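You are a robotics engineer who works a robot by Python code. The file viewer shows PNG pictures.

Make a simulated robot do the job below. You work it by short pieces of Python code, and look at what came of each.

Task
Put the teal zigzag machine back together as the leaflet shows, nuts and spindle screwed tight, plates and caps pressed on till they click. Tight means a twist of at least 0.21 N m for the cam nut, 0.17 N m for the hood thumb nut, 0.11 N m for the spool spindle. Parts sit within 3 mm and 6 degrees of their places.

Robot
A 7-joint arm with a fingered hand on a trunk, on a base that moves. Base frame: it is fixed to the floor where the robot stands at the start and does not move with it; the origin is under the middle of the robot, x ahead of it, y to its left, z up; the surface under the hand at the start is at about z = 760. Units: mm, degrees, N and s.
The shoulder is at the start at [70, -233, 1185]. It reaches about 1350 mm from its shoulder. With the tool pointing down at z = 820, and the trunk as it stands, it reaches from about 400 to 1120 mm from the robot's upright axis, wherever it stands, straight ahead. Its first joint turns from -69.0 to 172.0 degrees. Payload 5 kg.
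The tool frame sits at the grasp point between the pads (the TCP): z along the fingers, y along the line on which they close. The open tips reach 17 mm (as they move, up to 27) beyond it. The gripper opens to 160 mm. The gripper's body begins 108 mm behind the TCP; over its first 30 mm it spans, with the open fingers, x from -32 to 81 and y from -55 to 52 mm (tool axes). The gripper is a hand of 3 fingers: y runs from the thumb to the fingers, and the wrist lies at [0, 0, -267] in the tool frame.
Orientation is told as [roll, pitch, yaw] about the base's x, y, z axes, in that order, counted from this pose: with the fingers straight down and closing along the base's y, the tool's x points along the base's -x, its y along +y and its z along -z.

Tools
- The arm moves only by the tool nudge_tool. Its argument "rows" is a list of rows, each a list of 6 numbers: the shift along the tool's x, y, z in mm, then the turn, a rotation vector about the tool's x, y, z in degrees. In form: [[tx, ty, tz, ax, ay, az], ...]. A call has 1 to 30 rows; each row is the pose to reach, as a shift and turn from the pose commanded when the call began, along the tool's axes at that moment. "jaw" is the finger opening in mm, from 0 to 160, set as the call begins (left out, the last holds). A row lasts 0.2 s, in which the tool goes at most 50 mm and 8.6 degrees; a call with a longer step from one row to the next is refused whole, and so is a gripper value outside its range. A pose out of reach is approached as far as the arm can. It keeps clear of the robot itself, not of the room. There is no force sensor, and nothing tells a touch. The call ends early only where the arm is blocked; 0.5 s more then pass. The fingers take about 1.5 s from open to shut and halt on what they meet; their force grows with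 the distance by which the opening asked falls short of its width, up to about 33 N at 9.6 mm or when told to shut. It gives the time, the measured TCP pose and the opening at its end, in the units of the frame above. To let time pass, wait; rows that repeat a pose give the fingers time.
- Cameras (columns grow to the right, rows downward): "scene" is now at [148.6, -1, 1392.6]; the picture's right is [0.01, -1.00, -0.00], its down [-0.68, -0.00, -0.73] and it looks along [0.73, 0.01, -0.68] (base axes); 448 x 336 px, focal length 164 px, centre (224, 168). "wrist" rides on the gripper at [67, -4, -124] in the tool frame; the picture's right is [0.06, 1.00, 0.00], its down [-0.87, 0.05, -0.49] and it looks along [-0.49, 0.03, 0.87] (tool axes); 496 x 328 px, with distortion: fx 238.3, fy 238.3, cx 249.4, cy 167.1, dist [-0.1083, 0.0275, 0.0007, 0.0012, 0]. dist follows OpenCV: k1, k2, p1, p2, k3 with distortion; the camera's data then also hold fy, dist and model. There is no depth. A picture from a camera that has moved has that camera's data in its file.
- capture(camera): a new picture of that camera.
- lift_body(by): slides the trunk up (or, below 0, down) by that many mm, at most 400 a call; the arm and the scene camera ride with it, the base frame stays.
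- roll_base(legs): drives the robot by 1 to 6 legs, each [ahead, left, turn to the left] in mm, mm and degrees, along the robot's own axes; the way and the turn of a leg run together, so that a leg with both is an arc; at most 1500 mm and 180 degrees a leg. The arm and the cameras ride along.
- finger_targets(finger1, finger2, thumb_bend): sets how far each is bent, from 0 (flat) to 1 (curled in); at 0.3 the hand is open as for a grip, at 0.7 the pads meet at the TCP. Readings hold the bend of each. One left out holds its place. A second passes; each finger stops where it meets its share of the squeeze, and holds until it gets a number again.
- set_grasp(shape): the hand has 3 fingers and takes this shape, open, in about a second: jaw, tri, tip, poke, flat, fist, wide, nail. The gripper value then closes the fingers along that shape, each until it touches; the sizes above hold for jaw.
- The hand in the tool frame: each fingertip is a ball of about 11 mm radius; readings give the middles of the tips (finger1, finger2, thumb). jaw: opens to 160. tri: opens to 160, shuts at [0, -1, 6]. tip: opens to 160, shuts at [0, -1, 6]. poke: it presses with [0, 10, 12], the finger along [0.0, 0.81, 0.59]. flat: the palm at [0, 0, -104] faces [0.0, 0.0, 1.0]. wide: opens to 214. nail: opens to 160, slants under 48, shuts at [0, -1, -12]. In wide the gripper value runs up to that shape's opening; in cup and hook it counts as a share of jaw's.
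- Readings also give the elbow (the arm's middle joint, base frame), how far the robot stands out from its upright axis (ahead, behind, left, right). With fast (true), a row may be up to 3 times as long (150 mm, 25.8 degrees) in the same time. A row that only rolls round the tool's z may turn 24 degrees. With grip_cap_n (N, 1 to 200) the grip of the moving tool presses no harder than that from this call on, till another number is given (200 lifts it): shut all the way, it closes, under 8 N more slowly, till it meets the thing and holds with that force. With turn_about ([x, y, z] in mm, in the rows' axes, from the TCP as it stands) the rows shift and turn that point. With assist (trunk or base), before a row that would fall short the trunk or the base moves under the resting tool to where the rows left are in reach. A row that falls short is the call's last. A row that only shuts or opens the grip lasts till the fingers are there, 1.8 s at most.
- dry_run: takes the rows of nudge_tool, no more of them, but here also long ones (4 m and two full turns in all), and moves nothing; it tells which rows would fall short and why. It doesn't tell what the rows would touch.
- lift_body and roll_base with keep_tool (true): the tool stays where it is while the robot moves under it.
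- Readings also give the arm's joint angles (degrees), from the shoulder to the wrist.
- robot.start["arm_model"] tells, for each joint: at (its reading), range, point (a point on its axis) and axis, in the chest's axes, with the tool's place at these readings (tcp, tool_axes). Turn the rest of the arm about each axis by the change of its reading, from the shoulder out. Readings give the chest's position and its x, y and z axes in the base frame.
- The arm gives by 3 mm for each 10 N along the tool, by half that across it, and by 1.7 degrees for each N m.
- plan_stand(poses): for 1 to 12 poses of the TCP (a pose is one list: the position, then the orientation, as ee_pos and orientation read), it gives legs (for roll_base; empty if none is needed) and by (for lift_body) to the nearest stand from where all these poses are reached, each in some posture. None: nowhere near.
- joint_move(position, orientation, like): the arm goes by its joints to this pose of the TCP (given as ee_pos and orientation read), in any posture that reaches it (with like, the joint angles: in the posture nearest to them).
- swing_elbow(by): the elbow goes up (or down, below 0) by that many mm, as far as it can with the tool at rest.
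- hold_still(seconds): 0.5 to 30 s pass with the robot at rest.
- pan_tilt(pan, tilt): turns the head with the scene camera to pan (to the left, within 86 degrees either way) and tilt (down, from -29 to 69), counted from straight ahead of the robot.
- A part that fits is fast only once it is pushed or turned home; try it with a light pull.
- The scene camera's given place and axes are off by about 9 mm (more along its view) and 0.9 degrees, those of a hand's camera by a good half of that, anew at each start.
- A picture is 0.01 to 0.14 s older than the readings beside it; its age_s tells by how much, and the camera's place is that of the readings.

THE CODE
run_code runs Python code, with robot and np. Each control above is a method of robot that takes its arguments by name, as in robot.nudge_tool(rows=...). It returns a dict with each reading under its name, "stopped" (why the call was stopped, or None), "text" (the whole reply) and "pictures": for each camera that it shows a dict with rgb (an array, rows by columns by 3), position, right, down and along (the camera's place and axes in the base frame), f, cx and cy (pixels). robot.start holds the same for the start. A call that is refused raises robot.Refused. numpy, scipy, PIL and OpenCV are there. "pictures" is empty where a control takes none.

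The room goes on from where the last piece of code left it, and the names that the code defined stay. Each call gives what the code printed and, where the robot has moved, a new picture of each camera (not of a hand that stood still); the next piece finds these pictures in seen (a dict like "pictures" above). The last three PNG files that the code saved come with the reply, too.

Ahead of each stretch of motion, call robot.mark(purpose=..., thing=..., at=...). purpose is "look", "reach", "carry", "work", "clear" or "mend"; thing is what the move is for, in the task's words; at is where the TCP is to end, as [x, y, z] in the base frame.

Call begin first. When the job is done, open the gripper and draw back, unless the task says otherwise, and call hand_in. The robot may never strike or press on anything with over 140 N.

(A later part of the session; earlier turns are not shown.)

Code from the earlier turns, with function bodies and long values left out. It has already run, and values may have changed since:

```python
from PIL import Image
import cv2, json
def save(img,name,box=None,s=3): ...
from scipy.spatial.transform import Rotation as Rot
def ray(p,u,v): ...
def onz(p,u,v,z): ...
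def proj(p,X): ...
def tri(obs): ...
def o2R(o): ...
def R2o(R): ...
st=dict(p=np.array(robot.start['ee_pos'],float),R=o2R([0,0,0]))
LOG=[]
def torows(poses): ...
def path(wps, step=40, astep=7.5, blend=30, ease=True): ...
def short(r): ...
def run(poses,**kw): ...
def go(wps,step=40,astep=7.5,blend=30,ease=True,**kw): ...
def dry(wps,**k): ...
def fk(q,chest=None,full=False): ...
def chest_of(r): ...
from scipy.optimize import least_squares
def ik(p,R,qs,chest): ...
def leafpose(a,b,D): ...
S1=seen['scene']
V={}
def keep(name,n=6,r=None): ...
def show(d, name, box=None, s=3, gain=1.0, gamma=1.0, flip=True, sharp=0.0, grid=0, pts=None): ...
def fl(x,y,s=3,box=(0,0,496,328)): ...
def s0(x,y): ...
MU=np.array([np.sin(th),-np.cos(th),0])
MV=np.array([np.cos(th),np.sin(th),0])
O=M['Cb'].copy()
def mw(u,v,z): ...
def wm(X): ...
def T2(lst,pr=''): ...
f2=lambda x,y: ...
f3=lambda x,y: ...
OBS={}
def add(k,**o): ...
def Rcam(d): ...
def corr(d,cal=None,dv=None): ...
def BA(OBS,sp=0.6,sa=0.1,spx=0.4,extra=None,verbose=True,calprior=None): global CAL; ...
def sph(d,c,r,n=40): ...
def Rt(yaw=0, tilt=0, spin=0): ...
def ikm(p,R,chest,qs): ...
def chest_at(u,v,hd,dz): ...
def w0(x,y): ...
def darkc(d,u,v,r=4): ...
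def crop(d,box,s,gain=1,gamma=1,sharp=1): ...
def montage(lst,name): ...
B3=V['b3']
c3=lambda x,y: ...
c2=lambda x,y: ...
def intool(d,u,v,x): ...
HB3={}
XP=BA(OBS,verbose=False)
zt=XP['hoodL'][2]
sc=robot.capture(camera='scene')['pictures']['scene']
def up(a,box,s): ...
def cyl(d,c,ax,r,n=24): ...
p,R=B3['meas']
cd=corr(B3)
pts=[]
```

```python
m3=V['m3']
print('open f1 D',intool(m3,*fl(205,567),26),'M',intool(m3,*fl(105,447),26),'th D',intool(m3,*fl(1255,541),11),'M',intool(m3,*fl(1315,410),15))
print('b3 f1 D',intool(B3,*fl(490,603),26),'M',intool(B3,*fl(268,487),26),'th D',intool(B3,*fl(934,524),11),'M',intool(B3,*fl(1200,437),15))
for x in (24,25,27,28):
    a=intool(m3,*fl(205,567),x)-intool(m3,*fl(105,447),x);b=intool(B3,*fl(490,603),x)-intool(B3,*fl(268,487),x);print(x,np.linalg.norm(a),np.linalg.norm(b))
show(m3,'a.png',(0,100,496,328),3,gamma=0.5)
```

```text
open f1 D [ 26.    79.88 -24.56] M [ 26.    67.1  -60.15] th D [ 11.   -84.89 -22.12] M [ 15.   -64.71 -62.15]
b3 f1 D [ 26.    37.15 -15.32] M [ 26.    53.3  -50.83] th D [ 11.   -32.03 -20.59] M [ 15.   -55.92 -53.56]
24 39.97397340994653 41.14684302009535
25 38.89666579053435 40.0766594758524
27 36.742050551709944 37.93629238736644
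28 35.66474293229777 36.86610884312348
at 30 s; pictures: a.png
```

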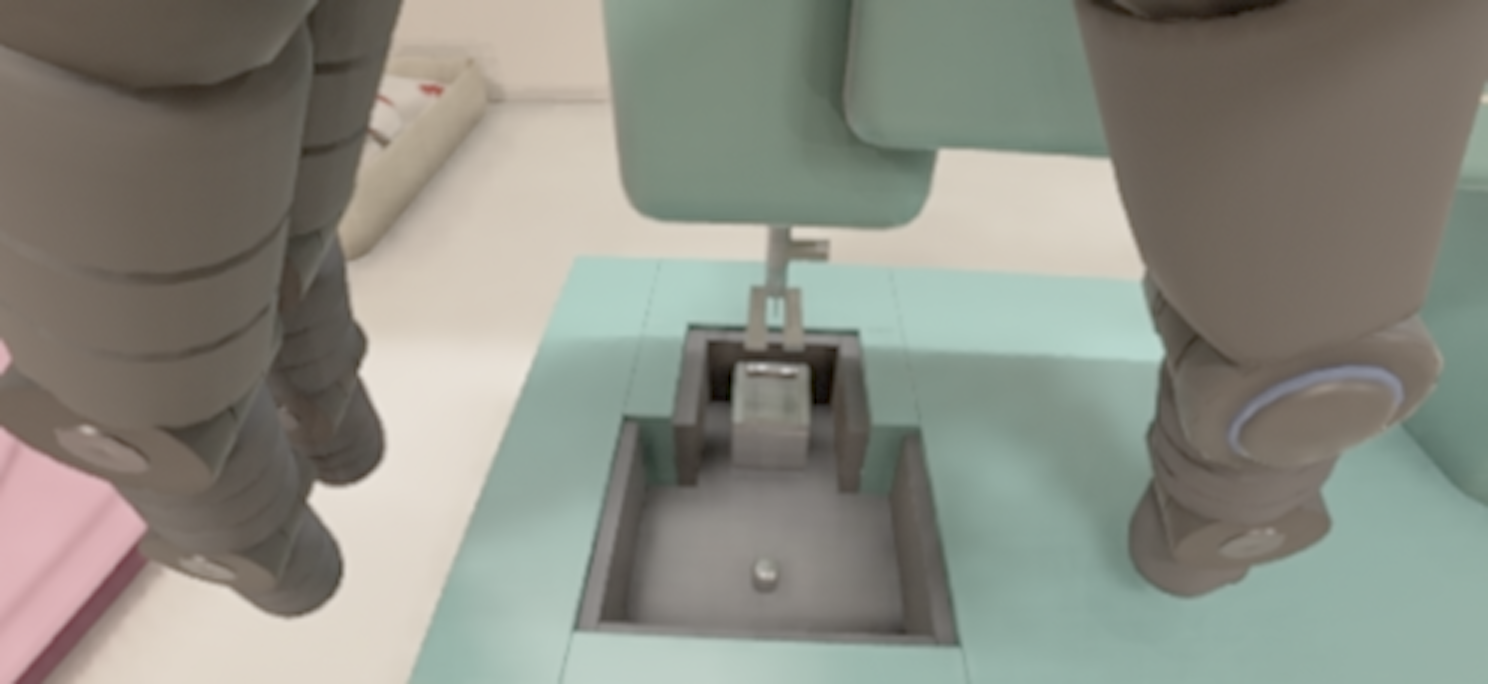

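```python
def fitT(L):
    def f(x):
        Q=Rot.from_rotvec(x[3:],degrees=True).as_matrix();c=L[-1][0]
        return np.concatenate([np.r_[(Q@(p-c)+c+x[:3]-np.array(r['ee_pos']))/0.7,Rot.from_matrix(Q@R@o2R(r['orientation']).T).as_rotvec(degrees=True)/0.15] for p,R,r in L])
    s=least_squares(f,np.zeros(6));print(s.x);print(s.fun.reshape(-1,6)*[.7,.7,.7,.15,.15,.15]);return s.x
x=fitT(LOG)
def applyT(x):
    global LOG
    Q=Rot.from_rotvec(x[3:],degrees=True).as_matrix();c=LOG[-1][0].copy()
    LOG=[(Q@(p-c)+c+x[:3],Q@R,r) for p,R,r in LOG]
    st['p']=Q@(st['p']-c)+c+x[:3];st['R']=Q@st['R']
applyT(x)
offs=[];rots=[]
for n,d in V.items():
    p,R=d['meas'];offs.append(R.T@(d['position']-p));rots.append(R.T@Rcam(d))
offs=np.array(offs);CO=offs.mean(0);CR=Rot.from_matrix(np.array(rots)).mean().as_matrix();print(CO,offs.std(0),CR)
def tcp_cam(d):
    R=Rcam(d)@CR.T;return d['position']-R@CO,R
for n in ('m1','m2','m3','b1','b2','b3'):
    d=V[n];p,R=tcp_cam(d);print(n,p-d['meas'][0],Rot.from_matrix(R@d['meas'][1].T).as_rotvec(degrees=True))
```

```text
[-1.46  1.31  2.48 -0.06 -0.14 -0.  ]
[[ 0.94  0.65 -1.1  -0.17 -0.03  0.05]
 [ 0.34  0.13  0.36 -0.19  0.03  0.05]
 [-0.33  0.88  1.13 -0.19  0.03  0.15]
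 [ 1.84 -1.32  1.63  0.33 -0.04 -0.1 ]
 [ 0.36 -1.47 -0.5   0.02 -0.02  0.1 ]
 [ 0.61 -0.88  0.51  0.14 -0.5   0.12]
 [-0.78  1.8  -1.77  0.04 -0.12 -0.04]
 [-1.98 -0.57  0.07 -0.08 -0.04 -0.  ]
 [-1.    0.78 -0.32  0.16 -0.19 -0.  ]]
[  66.15   -4.41 -124.01] [0.86 0.58 0.59] [[ 0.06 -0.87 -0.49]
 [ 1.    0.05  0.03]
 [-0.   -0.49  0.87]]
m1 [ 1.04 -0.62 -0.29] [ 0.03 -0.03 -0.23]
m2 [ 0.02 -0.03 -0.26] [-0.04  0.04  0.01]
m3 [ 0.86  0.   -0.04] [-0.17  0.04  0.08]
b1 [-0.08  0.83 -0.22] [ 0.16 -0.05  0.  ]
b2 [-1.32 -1.44 -0.38] [-0.11 -0.05 -0.02]
b3 [-0.52 -0.33 -0.39] [ 0.07 -0.12 -0.01]
at 30 s; pictures: none, as the robot has not moved
```

```python
def pose_for(pt_world,R,pt_tool): return np.array(pt_world,float)-R@np.array(pt_tool,float),R
Rg1=Rt(0,-3,25);PF2=np.array([-7,0,4.5])
robot.mark(purpose='reach',thing='feed dog',at=list(map(float,pose_for(mw(530,371,776.5),Rg1,PF2)[0])))
w=[pose_for(mw(530,371,838),Rg1,PF2)]
d=dry(w+[pose_for(mw(530,371,776.5),Rg1,PF2)])
if 'every row' in d['text']:
    go(w,step=20,astep=6,jaw=31);print(st['r']['fingertips'])
    keep('b4',12);show(V['b4'],'a.png',None,3,sharp=0.7,gamma=0.75)
```

```text
every row is in reach
fingertips at the last pose, as now bent (base frame): [[973.0, -112.0, 777.0], [996.0, -93.0, 776.0], [1012.0, -136.0, 778.0]]
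t=32.9 pos=[998.8, -120.3, 841.9] ori=[1.4, 2.6, 39.3] w=30.5 stop=None err [ 1.12 -2.31 -0.93] [ 0.18 -0.01 -0.04]
[[14.9, 26.4, 6.3], [-14.7, 26.4, 5.8], [-0.3, -27.0, 5.2]]
at 33 s; pictures: scene, wrist, a.png
```

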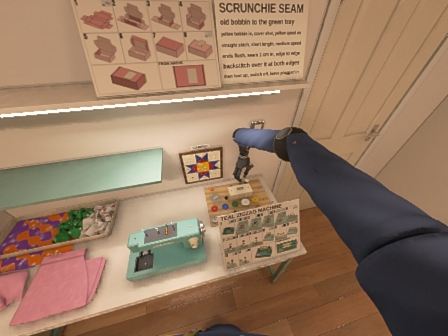

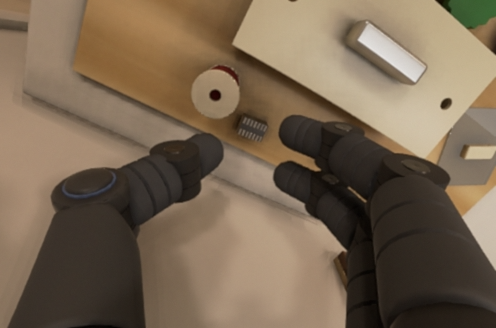

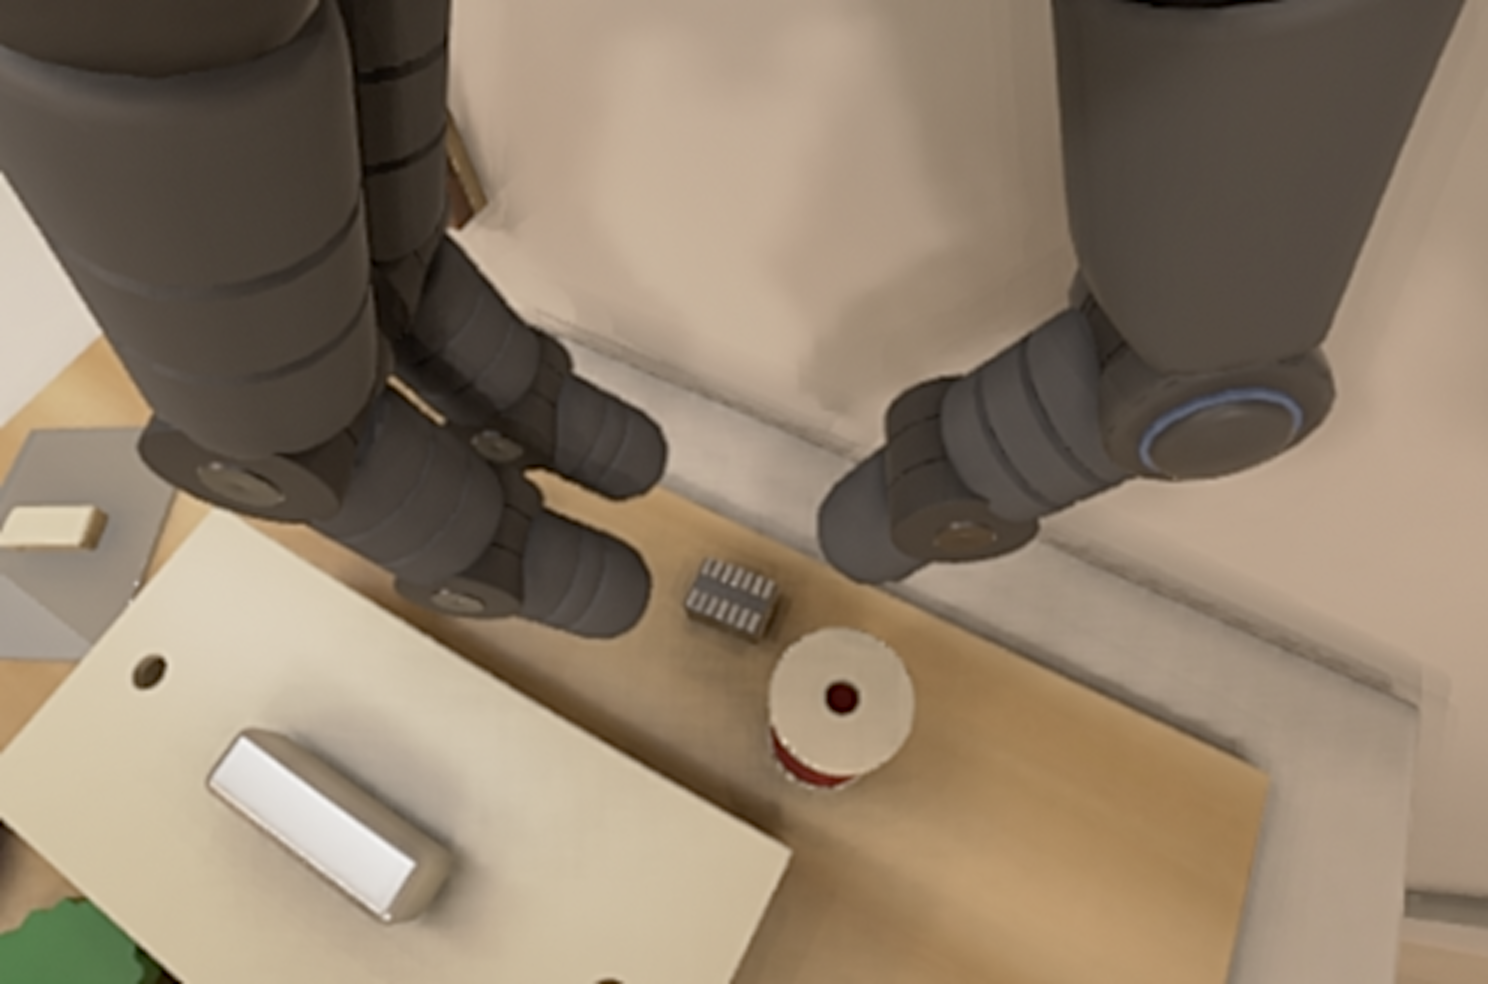

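```python
B4=V['b4']
add('spool',b4=darkc(B4,*fl(842,697),r=6));add('bBR',b4=fl(1270,776));add('tabBR',b4=fl(1416,708));add('cvB',b4=fl(27,431))
add('hoodL2',b3=HB3['hoodL'],b4=darkc(B4,*fl(149,671),r=7));add('hBL2',b3=HB3['hBL'],b4=fl(217,510));add('hBR2',b3=HB3['hBR'],b4=fl(793,852))
XP=BA(OBS,verbose=True)
for k in 'spool bBR tabBR cvB hoodL2 hBL2 hBR2 dogFL dogFR'.split():
    X=XP[k];print(k,wm(X),[np.round(proj(corr(V[n]),X)[0]-uv,1) for n,uv in OBS[k].items()])
def boxpts(c,size,ang=0,n=6,faces='all'):
    # c: centre of the top face in machine coords
    a=np.radians(ang);eu=np.array([np.cos(a),np.sin(a)]);ev=np.array([-np.sin(a),np.cos(a)])
    cs=[np.array(c[:2])+sx*size[0]/2*eu+sy*size[1]/2*ev for sx,sy in((-1,-1),(1,-1),(1,1),(-1,1))]
    out=[]
    for z in (c[2],c[2]-size[2]):
        for i in range(4):
            for t in np.linspace(0,1,n,endpoint=False):
                q=cs[i]*(1-t)+cs[(i+1)%4]*t;out.append(mw(q[0],q[1],z))
    return np.array(out)
def crop(d,box,s,gain=1,gamma=1,sharp=1,pts=None,grid=0):
    show(d,'/tmp/t.png',box,s,gain,gamma,True,sharp,grid,pts);return np.array(Image.open('/tmp/t.png'))
def multi(names,X,name='a.png',half=22,s=11,gain=1.3,gamma=0.75,grid=0):
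    L=[]
    for n in names:
        uv=proj(corr(V[n]),X);c=(uv.min(0)+uv.max(0))/2
        L.append(crop(V[n],(c[0]-half,c[1]-half,c[0]+half,c[1]+half),s,gain,gamma,1,uv,grid))
    montage(L,name)
multi(['b2','b3','b4'],boxpts((530,369,776),(22,16,11)))
```

```text
cal [-3.47  0.24  4.86 -0.34  0.01  0.43] +- [1.93 1.67 1.83 0.14 0.1  0.08] cost 372.37278685500866
LA [ 0.4   0.17 -0.01  0.02 -0.02  0.01]
LB [-0.4  -0.17  0.01 -0.02  0.03  0.02]
W0 [ 0.27 -0.39 -0.01 -0.07 -0.08  0.05]
b1 [-0.35 -0.43 -0.41 -0.04  0.05  0.01]
b2 [-0.24  0.16  0.73  0.03  0.04 -0.  ]
b3 [0.18 0.37 0.09 0.04 0.02 0.19]
b4 [ 0.32 -0.03 -0.59 -0.09 -0.07 -0.31]
m0 [ 0.02  0.22  0.02  0.15 -0.02  0.04]
m1 [-0.04  0.36  0.1   0.05 -0.02 -0.03]
m2 [ 0.08  0.01  0.06 -0.05 -0.02  0.02]
m3 [-0.25 -0.28  0.02 -0.04  0.01  0.01]
spool [572.2  347.76 815.15] [array([-0.5,  0.2]), array([-0.4,  0.2]), array([ 0.2, -1. ]), array([0.6, 0.1])]
bBR [689.2  392.05 760.69] [array([-0.3, -0.3]), array([-0. ,  0.1]), array([0.1, 0.2])]
tabBR [735.08 435.18 750.08] [array([-0.1, -0.2]), array([2. , 1.8]), array([-0.2, -0.8])]
cvB [335.34 332.22 767.88] [array([ 0.6, -0.3]), array([-0.7,  0.6]), array([-0.6,  0.2]), array([ 0.6, -0.8]), array([-51.5,   0.5])]
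hoodL2 [428.36 277.05 806.9 ] [array([0.2, 0.4]), array([-0.1, -0.5])]
hBL2 [410.06 316.81 805.8 ] [array([-0.2, -0.5]), array([0. , 0.6])]
hBR2 [576.9  317.27 810.4 ] [array([0.2, 0.1]), array([-0.1, -0.2])]
dogFL [522.99 357.2  775.81] [array([ 0.1, -0.1]), array([0.6, 0.4]), array([-0.5, -0.2])]
dogFR [544.06 364.62 761.59] [array([ 0.1, -0.1]), array([-0.1,  0.1])]
at 33 s; pictures: t.png, a.png
```

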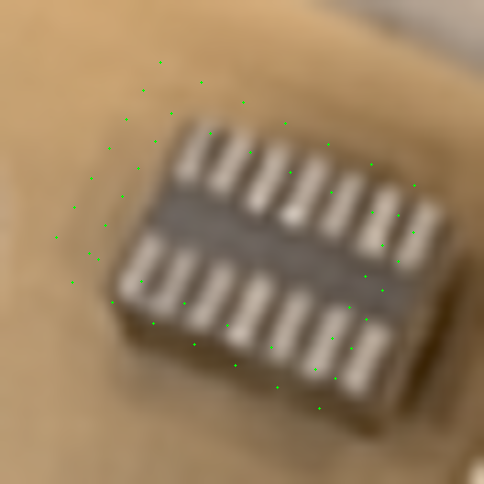

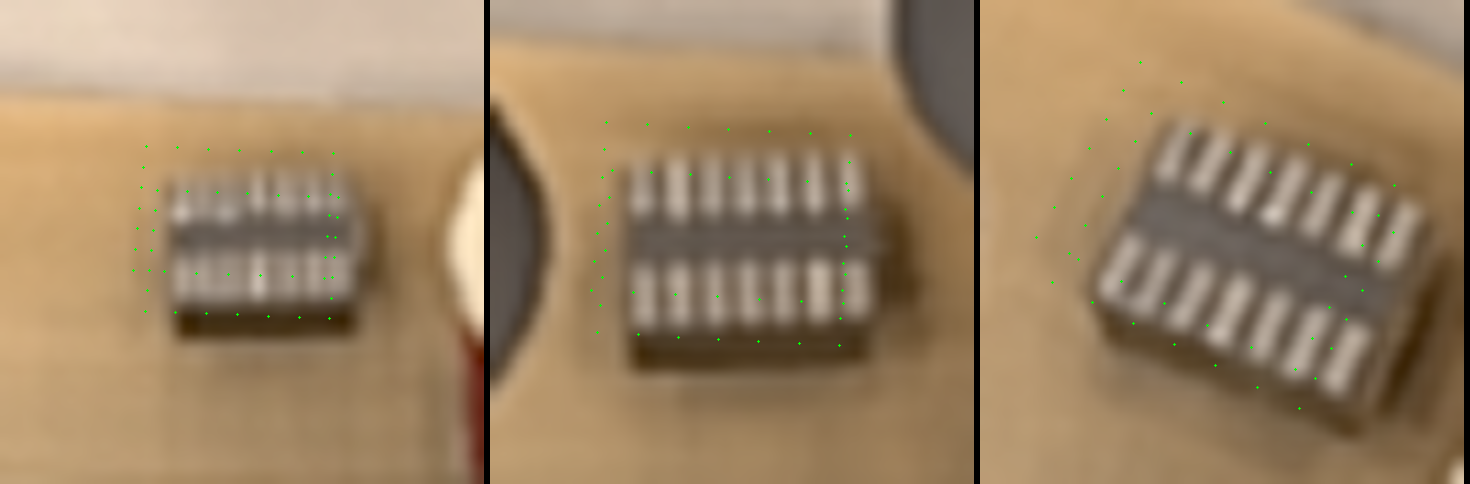

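```python
OBS['cvB'].pop('b4');add('cvL',b4=fl(27,431));OBS.pop('tabBR')
for n in V: V[n]['dv']=np.zeros(6)
XP=BA(OBS,verbose=True)
for k in 'spool bBR cvL hoodL2 hBL2 hBR2 hoodL dogFL dogFR'.split():
    X=XP[k];print(k,wm(X),[np.round(proj(corr(V[n]),X)[0]-uv,1) for n,uv in OBS[k].items()])
def bil(g,uv):
    uv=np.asarray(uv,np.float32).reshape(-1,2)
    from scipy.ndimage import map_coordinates
    if g.ndim==2: return map_coordinates(g,[uv[:,1],uv[:,0]],order=1,mode='nearest')
    return np.stack([map_coordinates(g[...,k],[uv[:,1],uv[:,0]],order=1,mode='nearest') for k in range(g.shape[2])],1)
def ortho(n,c,z,half=20,res=0.1,gain=1.3,gamma=0.75,grid=5):
    d=V[n];a=(d['f32'] if 'f32' in d else d['rgb']).astype(np.float32);a=a+0.8*(a-cv2.GaussianBlur(a,(0,0),1.0))
    hu,hv=(half,half) if np.isscalar(half) else half
    us=np.arange(-hu,hu,res)+c[0];vs=np.arange(hv,-hv,-res)+c[1];U,Vv=np.meshgrid(us,vs)
    X=O+U[...,None]*MU+Vv[...,None]*MV+np.array([0,0,z])
    uv=proj(corr(d),X.reshape(-1,3)).reshape(U.shape+(2,)).astype(np.float32)
    im=cv2.remap(a,uv[...,0],uv[...,1],cv2.INTER_CUBIC)
    im=np.ascontiguousarray((255*np.clip(im*gain/255,0,1)**gamma).astype(np.uint8))
    for u in np.arange(np.ceil(us[0]/grid)*grid,us[-1],grid):
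        x=int(round((u-us[0])/res))
        for v in np.arange(np.ceil(vs[-1]/grid)*grid,vs[0],grid):
            y=int(round((vs[0]-v)/res));cv2.circle(im,(x,y),1,(0,255,0),-1)
            if x<grid/res and v%(2*grid)==0: cv2.putText(im,'%g'%v,(0,y+4),0,0.4,(255,255,0),1)
        if u%(2*grid)==0: cv2.putText(im,'%g'%u,(x-12,12),0,0.4,(255,255,0),1)
    return im
montage([ortho(n,(532,369),776,22) for n in('b2','b3','b4')],'a.png')
```

```text
cal [-1.5   2.09  4.47 -0.34  0.08  0.43] +- [1.89 1.61 1.82 0.14 0.1  0.08] cost 83.52434149815363
LA [ 0.37  0.16 -0.    0.02 -0.02  0.01]
LB [-0.37 -0.16  0.   -0.02  0.03  0.02]
W0 [ 0.15 -0.35  0.03 -0.06 -0.06  0.04]
b1 [-0.24 -0.53 -0.37 -0.05  0.04 -0.02]
b2 [-0.13  0.23  0.38  0.03  0.03 -0.03]
b3 [ 0.29  0.26 -0.9  -0.02 -0.01 -0.02]
b4 [ 0.14  0.06  0.65 -0.01 -0.01 -0.03]
m0 [-0.07  0.2  -0.    0.13 -0.01  0.02]
m1 [-0.01  0.33  0.13  0.04 -0.01 -0.03]
m2 [ 0.02  0.01  0.12 -0.05 -0.01  0.02]
m3 [-0.15 -0.2  -0.04 -0.03  0.01  0.01]
spool [569.38 347.58 819.25] [array([-0.1,  0.1]), array([-0. ,  0.1]), array([-0.3, -0.6]), array([0.1, 0. ])]
bBR [685.96 392.56 762.83] [array([0.1, 0. ]), array([ 0.1, -0.1]), array([-0.1, -0. ])]
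cvL [273.63 301.37 769.51] [array([-0.1,  0.3]), array([-0.1, -0.7]), array([0.5, 0.8]), array([0.3, 0.7]), array([ 0. , -0.3])]
hoodL2 [433.32 278.78 818.54] [array([0., 0.]), array([-0., -0.])]
hBL2 [416.43 316.16 817.97] [array([-0.2, -0.7]), array([0. , 0.8])]
hBR2 [573.79 317.36 816.68] [array([0.1, 0.1]), array([-0.1, -0.1])]
hoodL [464.11 281.31 820.15] [array([-0. , -0.1]), array([0. , 0.1])]
dogFL [521.03 358.72 776.46] [array([-0. , -0.3]), array([0.3, 0.2]), array([-0.2,  0. ])]
dogFR [542.19 363.82 767.83] [array([ 0.1, -0.1]), array([-0.2,  0.2])]
at 33 s; pictures: a.png
```

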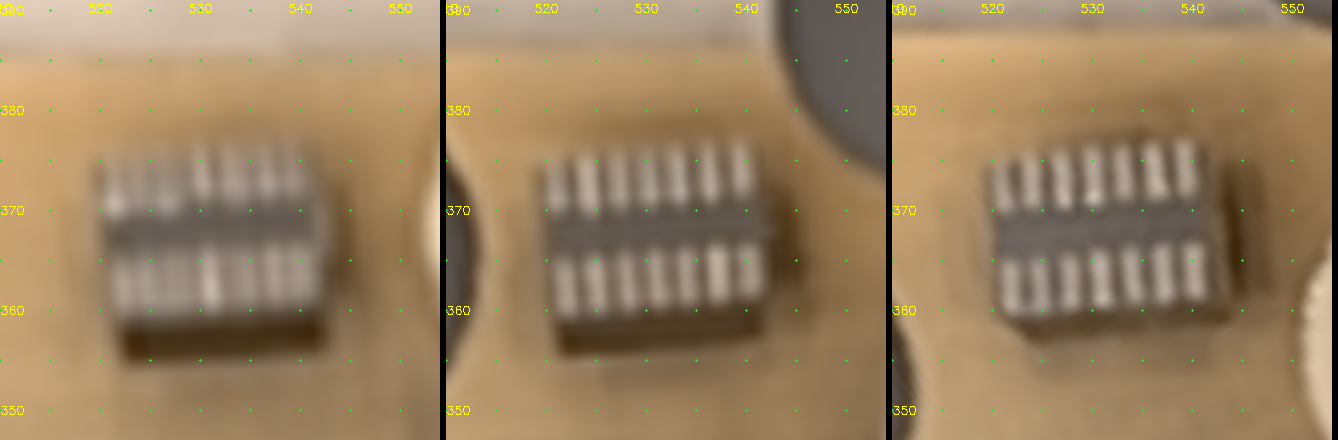

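```python
def act(n):
    d=V[n];p,R=tcp_cam(d);dv=d.get('dv',np.zeros(6))
    pa=0.65*(p+dv[:3])+0.35*d['meas'][0]
    Ra=Rot.from_matrix(np.array([Rot.from_rotvec(dv[3:],degrees=True).as_matrix()@R,d['meas'][1]])).mean([0.65,0.35]).as_matrix()
    return pa,Ra
pa,Ra=act('b4');print(pa-st['p'],wm(pa+Ra@PF2))
robot.mark(purpose='reach',thing='feed dog',at=list(map(float,pose_for(mw(530.5,370,776),Rg1,PF2)[0])))
go([pose_for(mw(530,370.5,779),Rg1,PF2)],step=14)
keep('b5',12);pa,Ra=act('b5');print(pa-st['p'],wm(pa+Ra@PF2));print([wm(pa+Ra@t) for t in V['b5']['tips']])
show(V['b5'],'a.png',(120,60,400,240),5,sharp=0.7,gamma=0.7,pts=proj(corr(V['b5']),boxpts((530.5,368,776),(22,16,12),4)))
```

```text
[ 0.5  -2.71 -0.7 ] [532.75 370.82 837.3 ]
t=34.5 pos=[1000.7, -119.9, 786.5] ori=[1.2, 2.8, 39.2] w=31.6 stop=None err [ 3.51 -1.79  2.67] [-0.1   0.02 -0.13]
[ 3.27 -1.39  2.23] [532.17 373.32 781.22]
[array([517.46, 342.29, 781.01]), array([504.99, 369.12, 780.06]), array([558.59, 377.22, 781.2 ])]
at 34 s; pictures: scene, wrist, a.png
```

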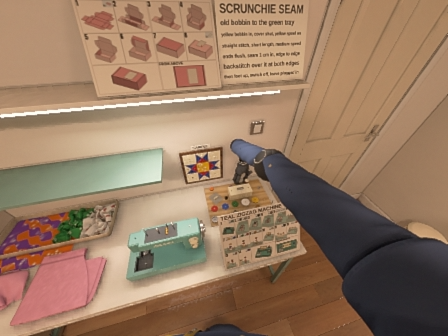

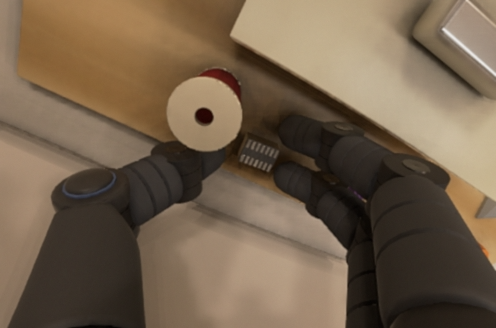

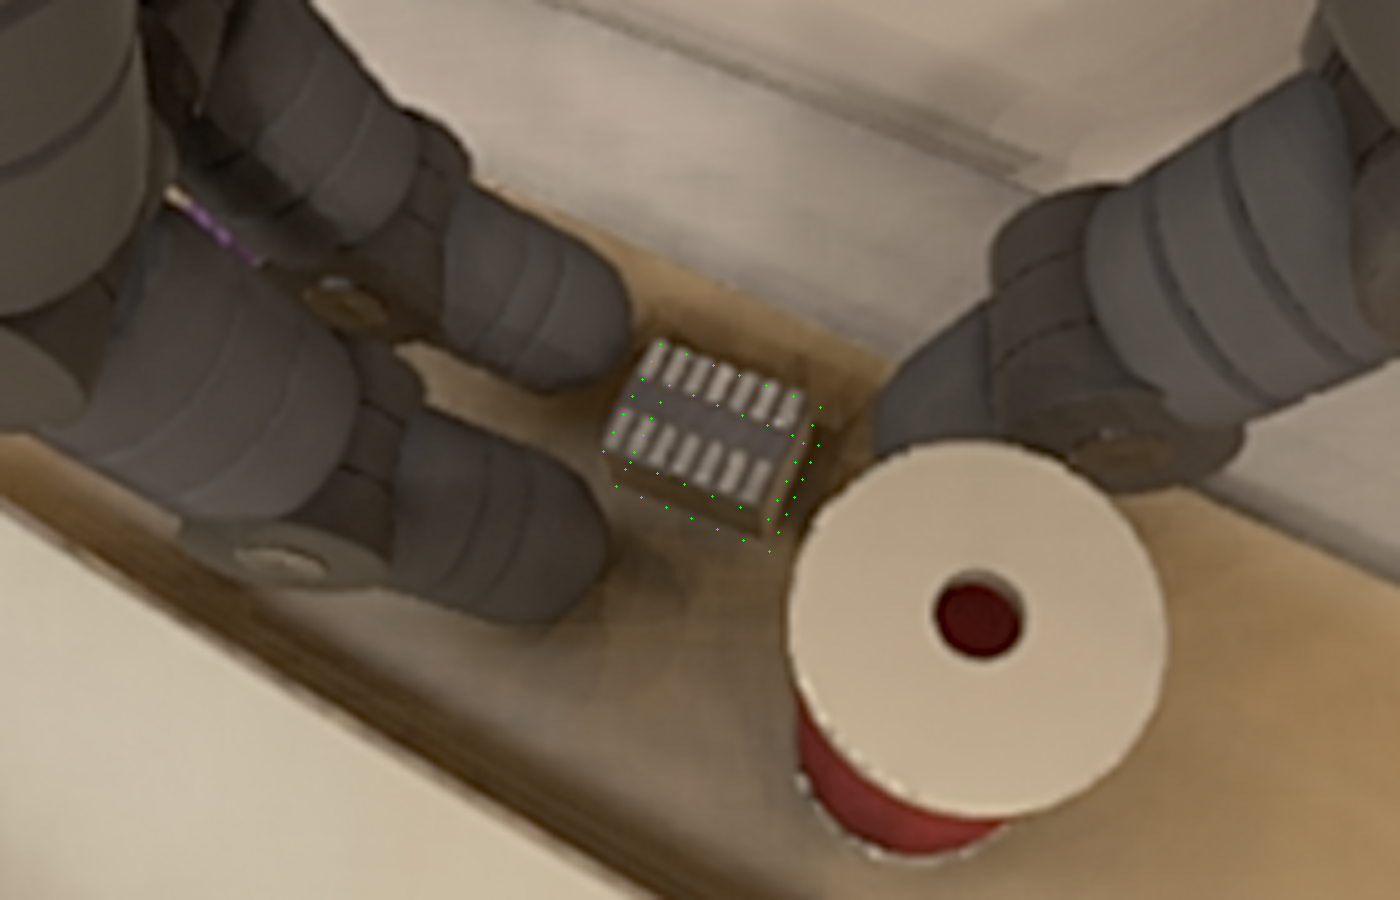

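```python
B5=V['b5'];print(st['r']['text'])
bx=(120,60,400,240)
sp=darkc(B5,*fl(981,614,5,bx),r=11)
print('spool',sp,proj(corr(B5),XP['spool']));print('hBR',proj(corr(B5),XP['hBR2']),'bBR',proj(corr(B5),XP['bBR']))
show(B5,'a.png',(0,0,496,130),3,sharp=0.7,gamma=0.8,pts=proj(corr(B5),np.array([XP['hBR2'],XP['bBR'],XP['spool']]+[XP['hBR2']*(1-t)+XP['hBL2']*t for t in np.linspace(0,1,20)])))
montage([ortho(n,(532,369),776,22) for n in('b3','b4','b5')],'b.png')
```

```text
time_s: 34.5
ee_pos: [1000.7, -119.9, 786.5]
orientation: [1.2, 2.8, 39.2]
gripper_width: 31.6
shape: tip
bend: [0.62, 0.62, 0.62]
fingertips: [[14.9, 26.4, 6.3], [-14.7, 26.4, 5.8], [0.6, -25.6, 4.4]]
joint angles: [73.9, -5.2, -140.1, 16.5, -56.8, 38.8, 0.8]
elbow: [598.3, -160.5, 1310.2]
joints allow a turn about the tool's z of: [170.0, -180.0]
trunk travel left (down, up): [-879.0, 61.0]
robot x, y, heading: [-0.5, -1.2, -0.0]
stands out: [1076.0, 280.0, 280.0, 311.0]
chest position: [7.2, -2.3, 1491.2]
chest axes: [[1.0, -0.0001, -0.0047], [0.0001, 1.0, 0.0018], [0.0047, -0.0018, 1.0]]
head pan, tilt: [0.4, 42.7]
spool (np.float64(203.58967065240608), np.float64(116.22868889551388)) [[200.39 113.54]]
hBR [[224.98  30.99]] bBR [[13.54 71.79]]
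at 34 s; pictures: a.png, b.png
```

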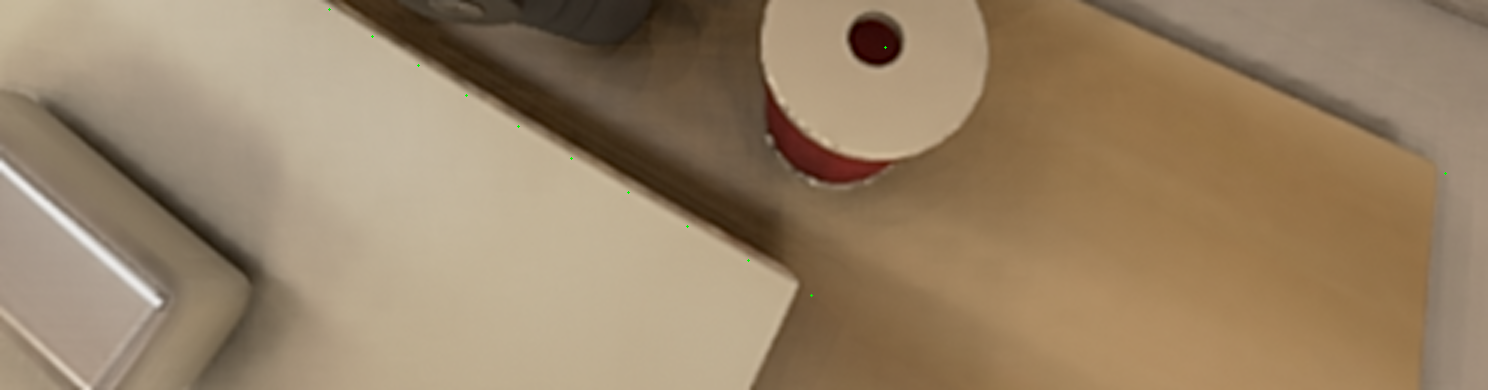

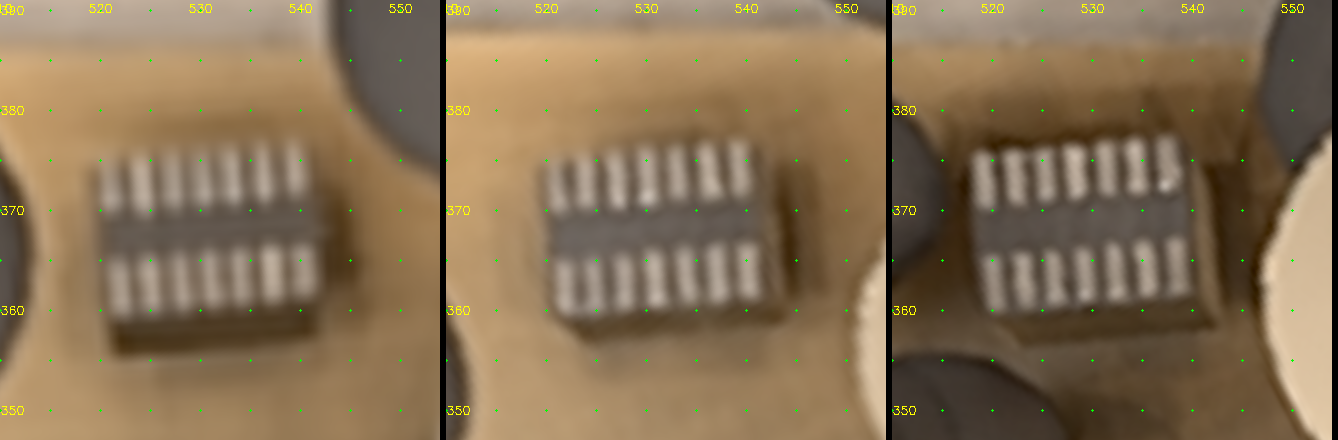

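```python
def mv(du=0,dv=0,dz=0): return MU*du+MV*dv+np.array([0,0,dz],float)
def hold(n=1,**kw): return run([(st['p'].copy(),st['R'])]*n,**kw)
go([(st['p']+mv(-2.5,-2.2,-5),None)],step=4)
hold(1,jaw=12,grip_cap_n=8);print(st['r']['fingertips'],st['r']['bend'])
keep('b6',8);show(V['b6'],'a.png',(120,60,400,240),5,sharp=0.7,gamma=0.7)
```

```text
t=35.6 pos=[999.4, -119.3, 786.6] ori=[0.7, 2.4, 39.2] w=31.5 stop=None err [ 4.96 -3.07  7.77] [-0.24 -0.61 -0.1 ]
t=36.3 pos=[1000.2, -119.4, 787.0] ori=[0.5, 2.2, 39.1] w=22.8 stop=None err [ 5.76 -3.17  8.17] [-0.27 -0.89 -0.2 ]
[[15.6, 18.4, 5.7], [-14.7, 22.0, 5.7], [0.3, -25.2, 5.1]] [0.66, 0.65, 0.64]
at 36 s; pictures: scene, wrist, a.png
```

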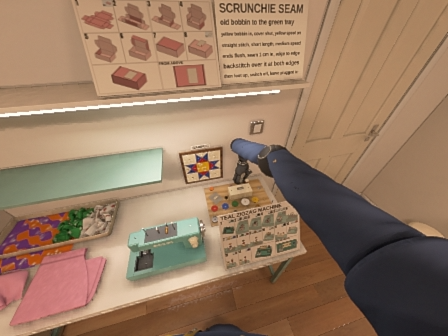

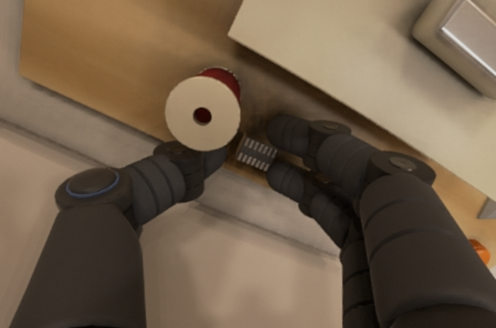

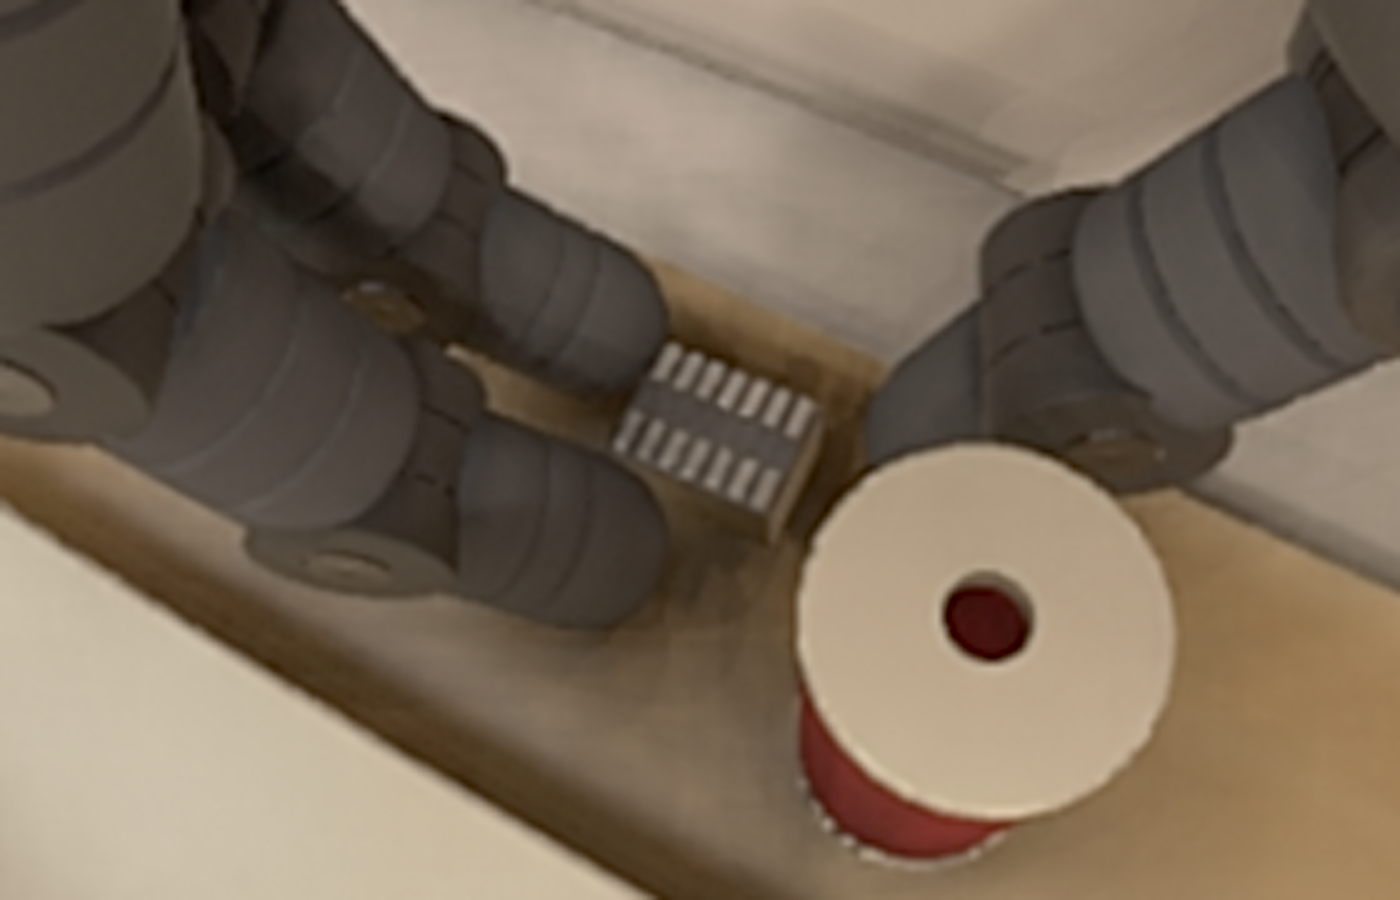

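```python
pm=np.array([1000.0,-119.5,787.6])
go([(pm+mv(-2,-2,0),None)],step=8);hold(2);print(st['r']['fingertips'],st['r']['bend'])
keep('b7',8);show(V['b7'],'a.png',(120,60,400,240),5,sharp=0.7,gamma=0.7)
```

```text
t=38.1 pos=[998.0, -119.3, 788.0] ori=[1.4, 2.7, 39.4] w=16.1 stop=None err [ 0.43 -1.24  0.4 ] [0.11 0.07 0.06]
t=38.9 pos=[997.9, -119.4, 788.5] ori=[1.4, 2.8, 39.4] w=13.1 stop=None err [ 0.33 -1.34  0.9 ] [0.05 0.15 0.06]
[[14.6, 11.9, 5.1], [-14.9, 15.5, 6.6], [-0.1, -19.1, 4.4]] [0.69, 0.68, 0.66]
at 39 s; pictures: scene, wrist, a.png
```

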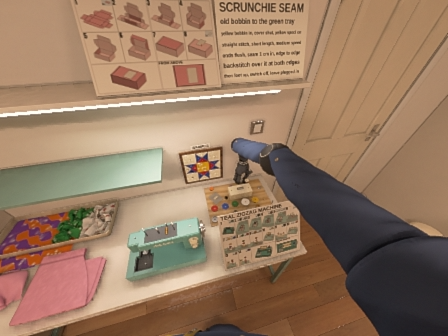

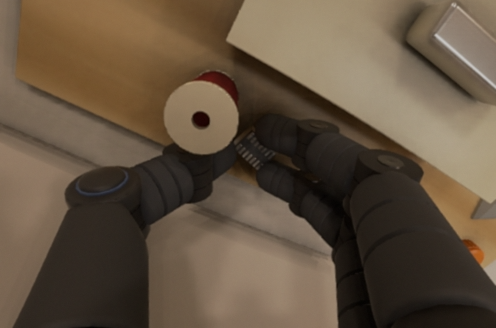

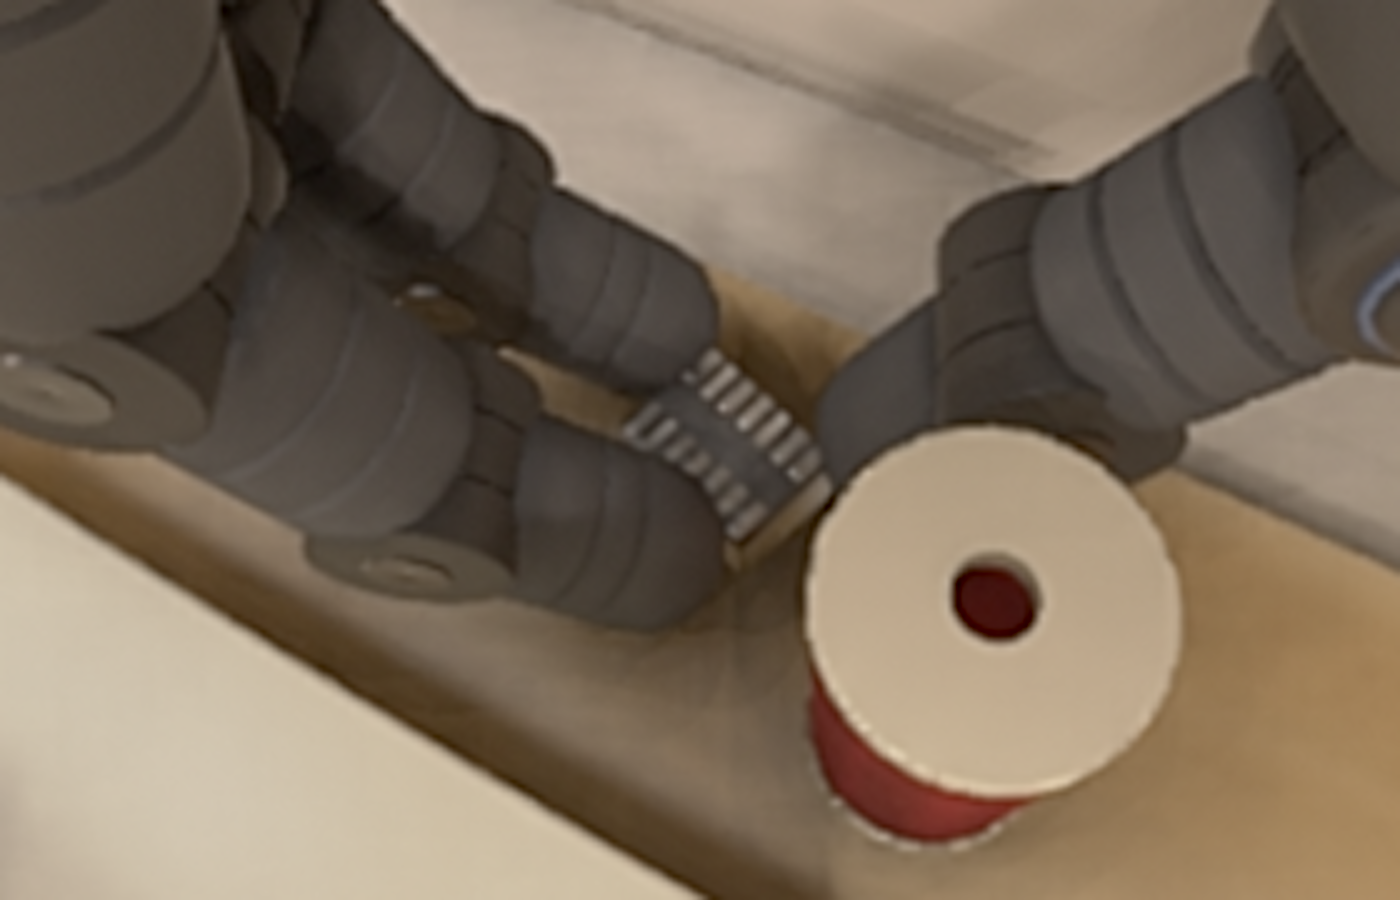

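```python
hold(1,jaw=0,grip_cap_n=8);print(st['r']['fingertips'],st['r']['bend'])
robot.mark(purpose='carry',thing='feed dog',at=list(map(float,mw(160,250,790))))
go([(st['p']+mv(0,1,12),None),(st['p']+mv(-2,3,75),None)],step=14);print(st['r']['fingertips'],st['r']['bend'])
keep('b8',8);show(V['b8'],'a.png',(120,60,400,240),5,sharp=0.7,gamma=0.7)
```

```text
t=39.6 pos=[997.8, -119.2, 788.4] ori=[1.4, 2.8, 39.4] w=13.4 stop=None err [ 0.23 -1.14  0.8 ] [0.05 0.15 0.06]
[[14.6, 11.9, 5.1], [-14.8, 15.2, 4.9], [-0.1, -19.1, 4.4]] [0.7, 0.68, 0.66]
t=42.1 pos=[1000.8, -115.2, 863.1] ori=[1.5, 2.7, 39.3] w=0.3 stop=None err [0.82 0.18 0.5 ] [ 0.19  0.13 -0.04]
[[15.0, 3.7, 4.9], [-14.9, 4.8, 5.2], [-0.6, -7.9, 2.4]] [0.72, 0.72, 0.71]
at 42 s; pictures: scene, wrist, a.png
```

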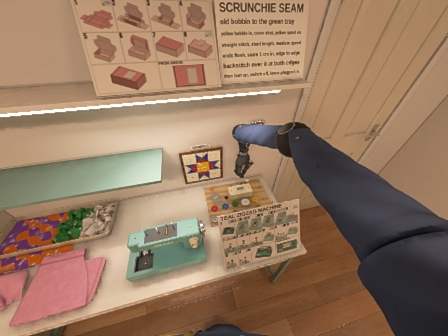

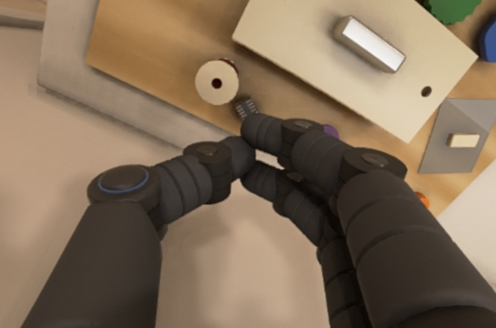

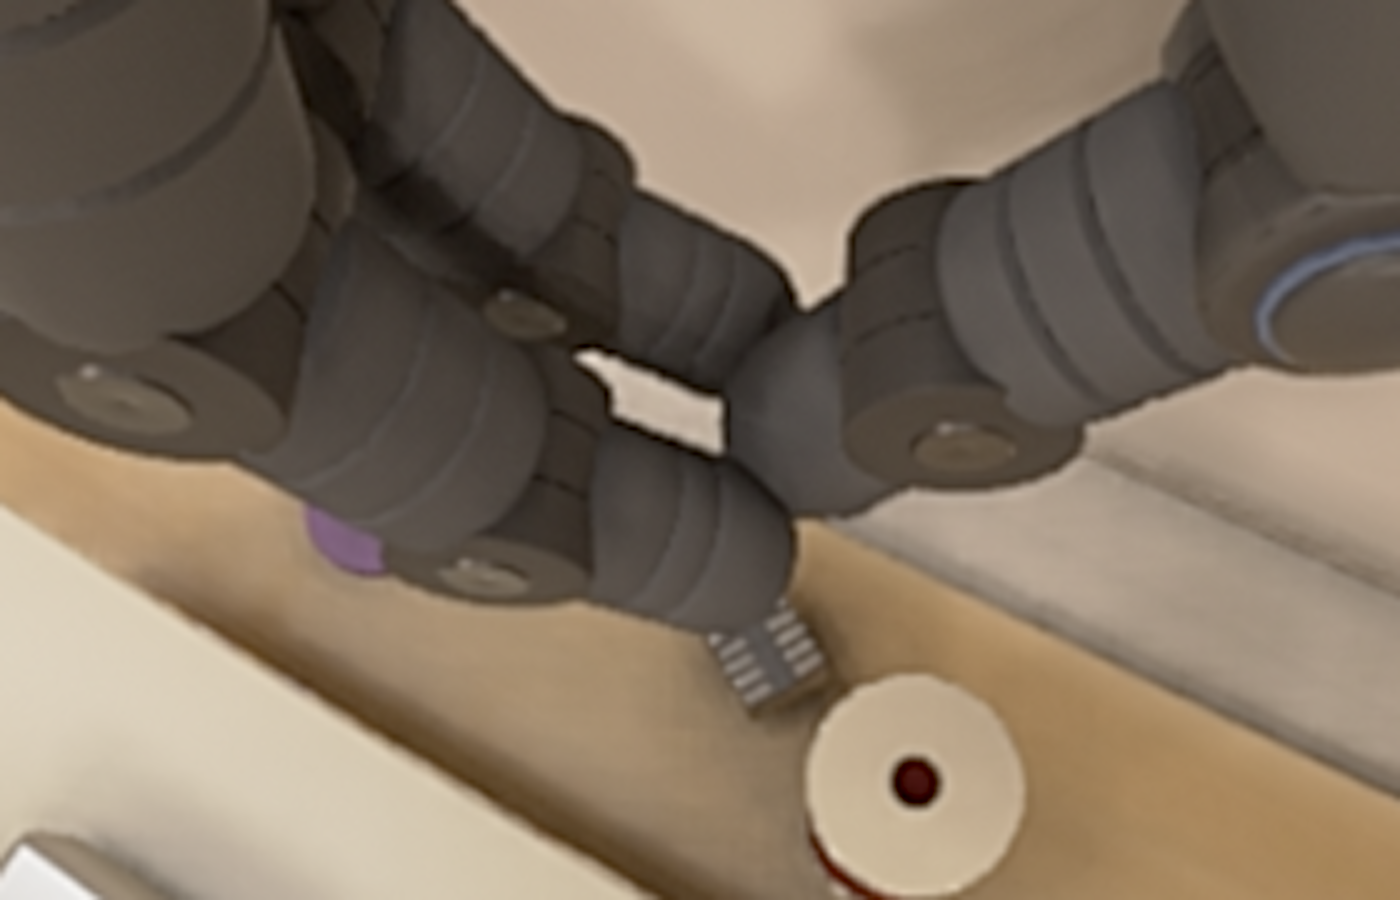

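```python
def corner(d,uv,win=4):
    g=d['f32'].mean(2).astype(np.float32)
    return cv2.cornerSubPix(g,np.array([[uv]],np.float32),(win,win),(-1,-1),(3,40,0.001))[0,0].astype(float)
def register(n,feats,sp=1.0,sa=0.12):
    d=V[n];X=np.array([f[0] for f in feats]);uv=np.array([f[1] for f in feats])
    s=least_squares(lambda x:np.r_[((proj(corr(d,None,x),X)-uv)/0.4).ravel(),x[:3]/sp,x[3:]/sa],np.zeros(6),loss='soft_l1')
    d['dv']=s.x;print(n,'dv',s.x,'res',(proj(corr(d),X)-uv).ravel().round(1))
for n in ('b4','b5','b6','b7','b8'):
    d=V[n]
    if n!='b4': d['dv']=np.zeros(6)
    off=np.array([4,3.5]) if n in('b5','b6','b7') else np.zeros(2)
    F=[(XP[k],corner(d,corner(d,proj(corr(d),XP[k])[0]+off,6),3)) for k in('hBR2','bBR')]
    if n!='b4': register(n,F)
    uv=darkc(d,*proj(corr(d),XP['spool'])[0],r=12 if n in('b5','b6','b7') else 7)
    pa,Ra=act(n)
    print(n,'spool',wm(onz(corr(d),*uv,XP['spool'][2])),'tcp',wm(pa),'thumb',wm(pa+Ra@d['tips'][2]))
montage([ortho(n,(552,358),776,45,0.25,grid=10) for n in('b4','b5','b7','b8')],'a.png')
montage([crop(V['b8'],(215,105,300,205),8,1.6,0.6),crop(V['b4'],(185,105,315,205),7,1.6,0.6)],'b.png')
```

```text
b4 spool [569.43 347.62 819.25] tcp [535.71 364.71 842.12] thumb [560.05 376.1  836.29]
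b5 dv [ 0.08 -1.85  0.13 -0.07  0.02 -0.23] res [-0.   0.1 -0.1 -0.4]
b5 spool [569.88 347.59 819.25] tcp [536.29 366.98 786.14] thumb [559.8  376.91 781.29]
b6 dv [-0.82 -2.52 -1.39  0.06  0.02  1.27] res [-0.1 -0.3  0.2  0.3]
b6 spool [568.94 347.37 819.25] tcp [535.82 366.86 786.11] thumb [558.71 377.3  780.8 ]
b7 dv [ 0.32 -0.46 -1.79 -0.01  0.06 -0.34] res [-0.1  0.2  0.  -0.7]
b7 spool [569.93 347.25 819.25] tcp [535.49 364.6  786.8 ] thumb [552.77 372.46 781.95]
b8 dv [ 0.06 -1.97 -1.63 -0.    0.04 -0.01] res [-0.3 -0.   0.3 -0.1]
b8 spool [570.39 346.62 819.25] tcp [533.13 367.66 861.94] thumb [540.03 371.41 859.32]
at 42 s; pictures: a.png, t.png, b.png
```

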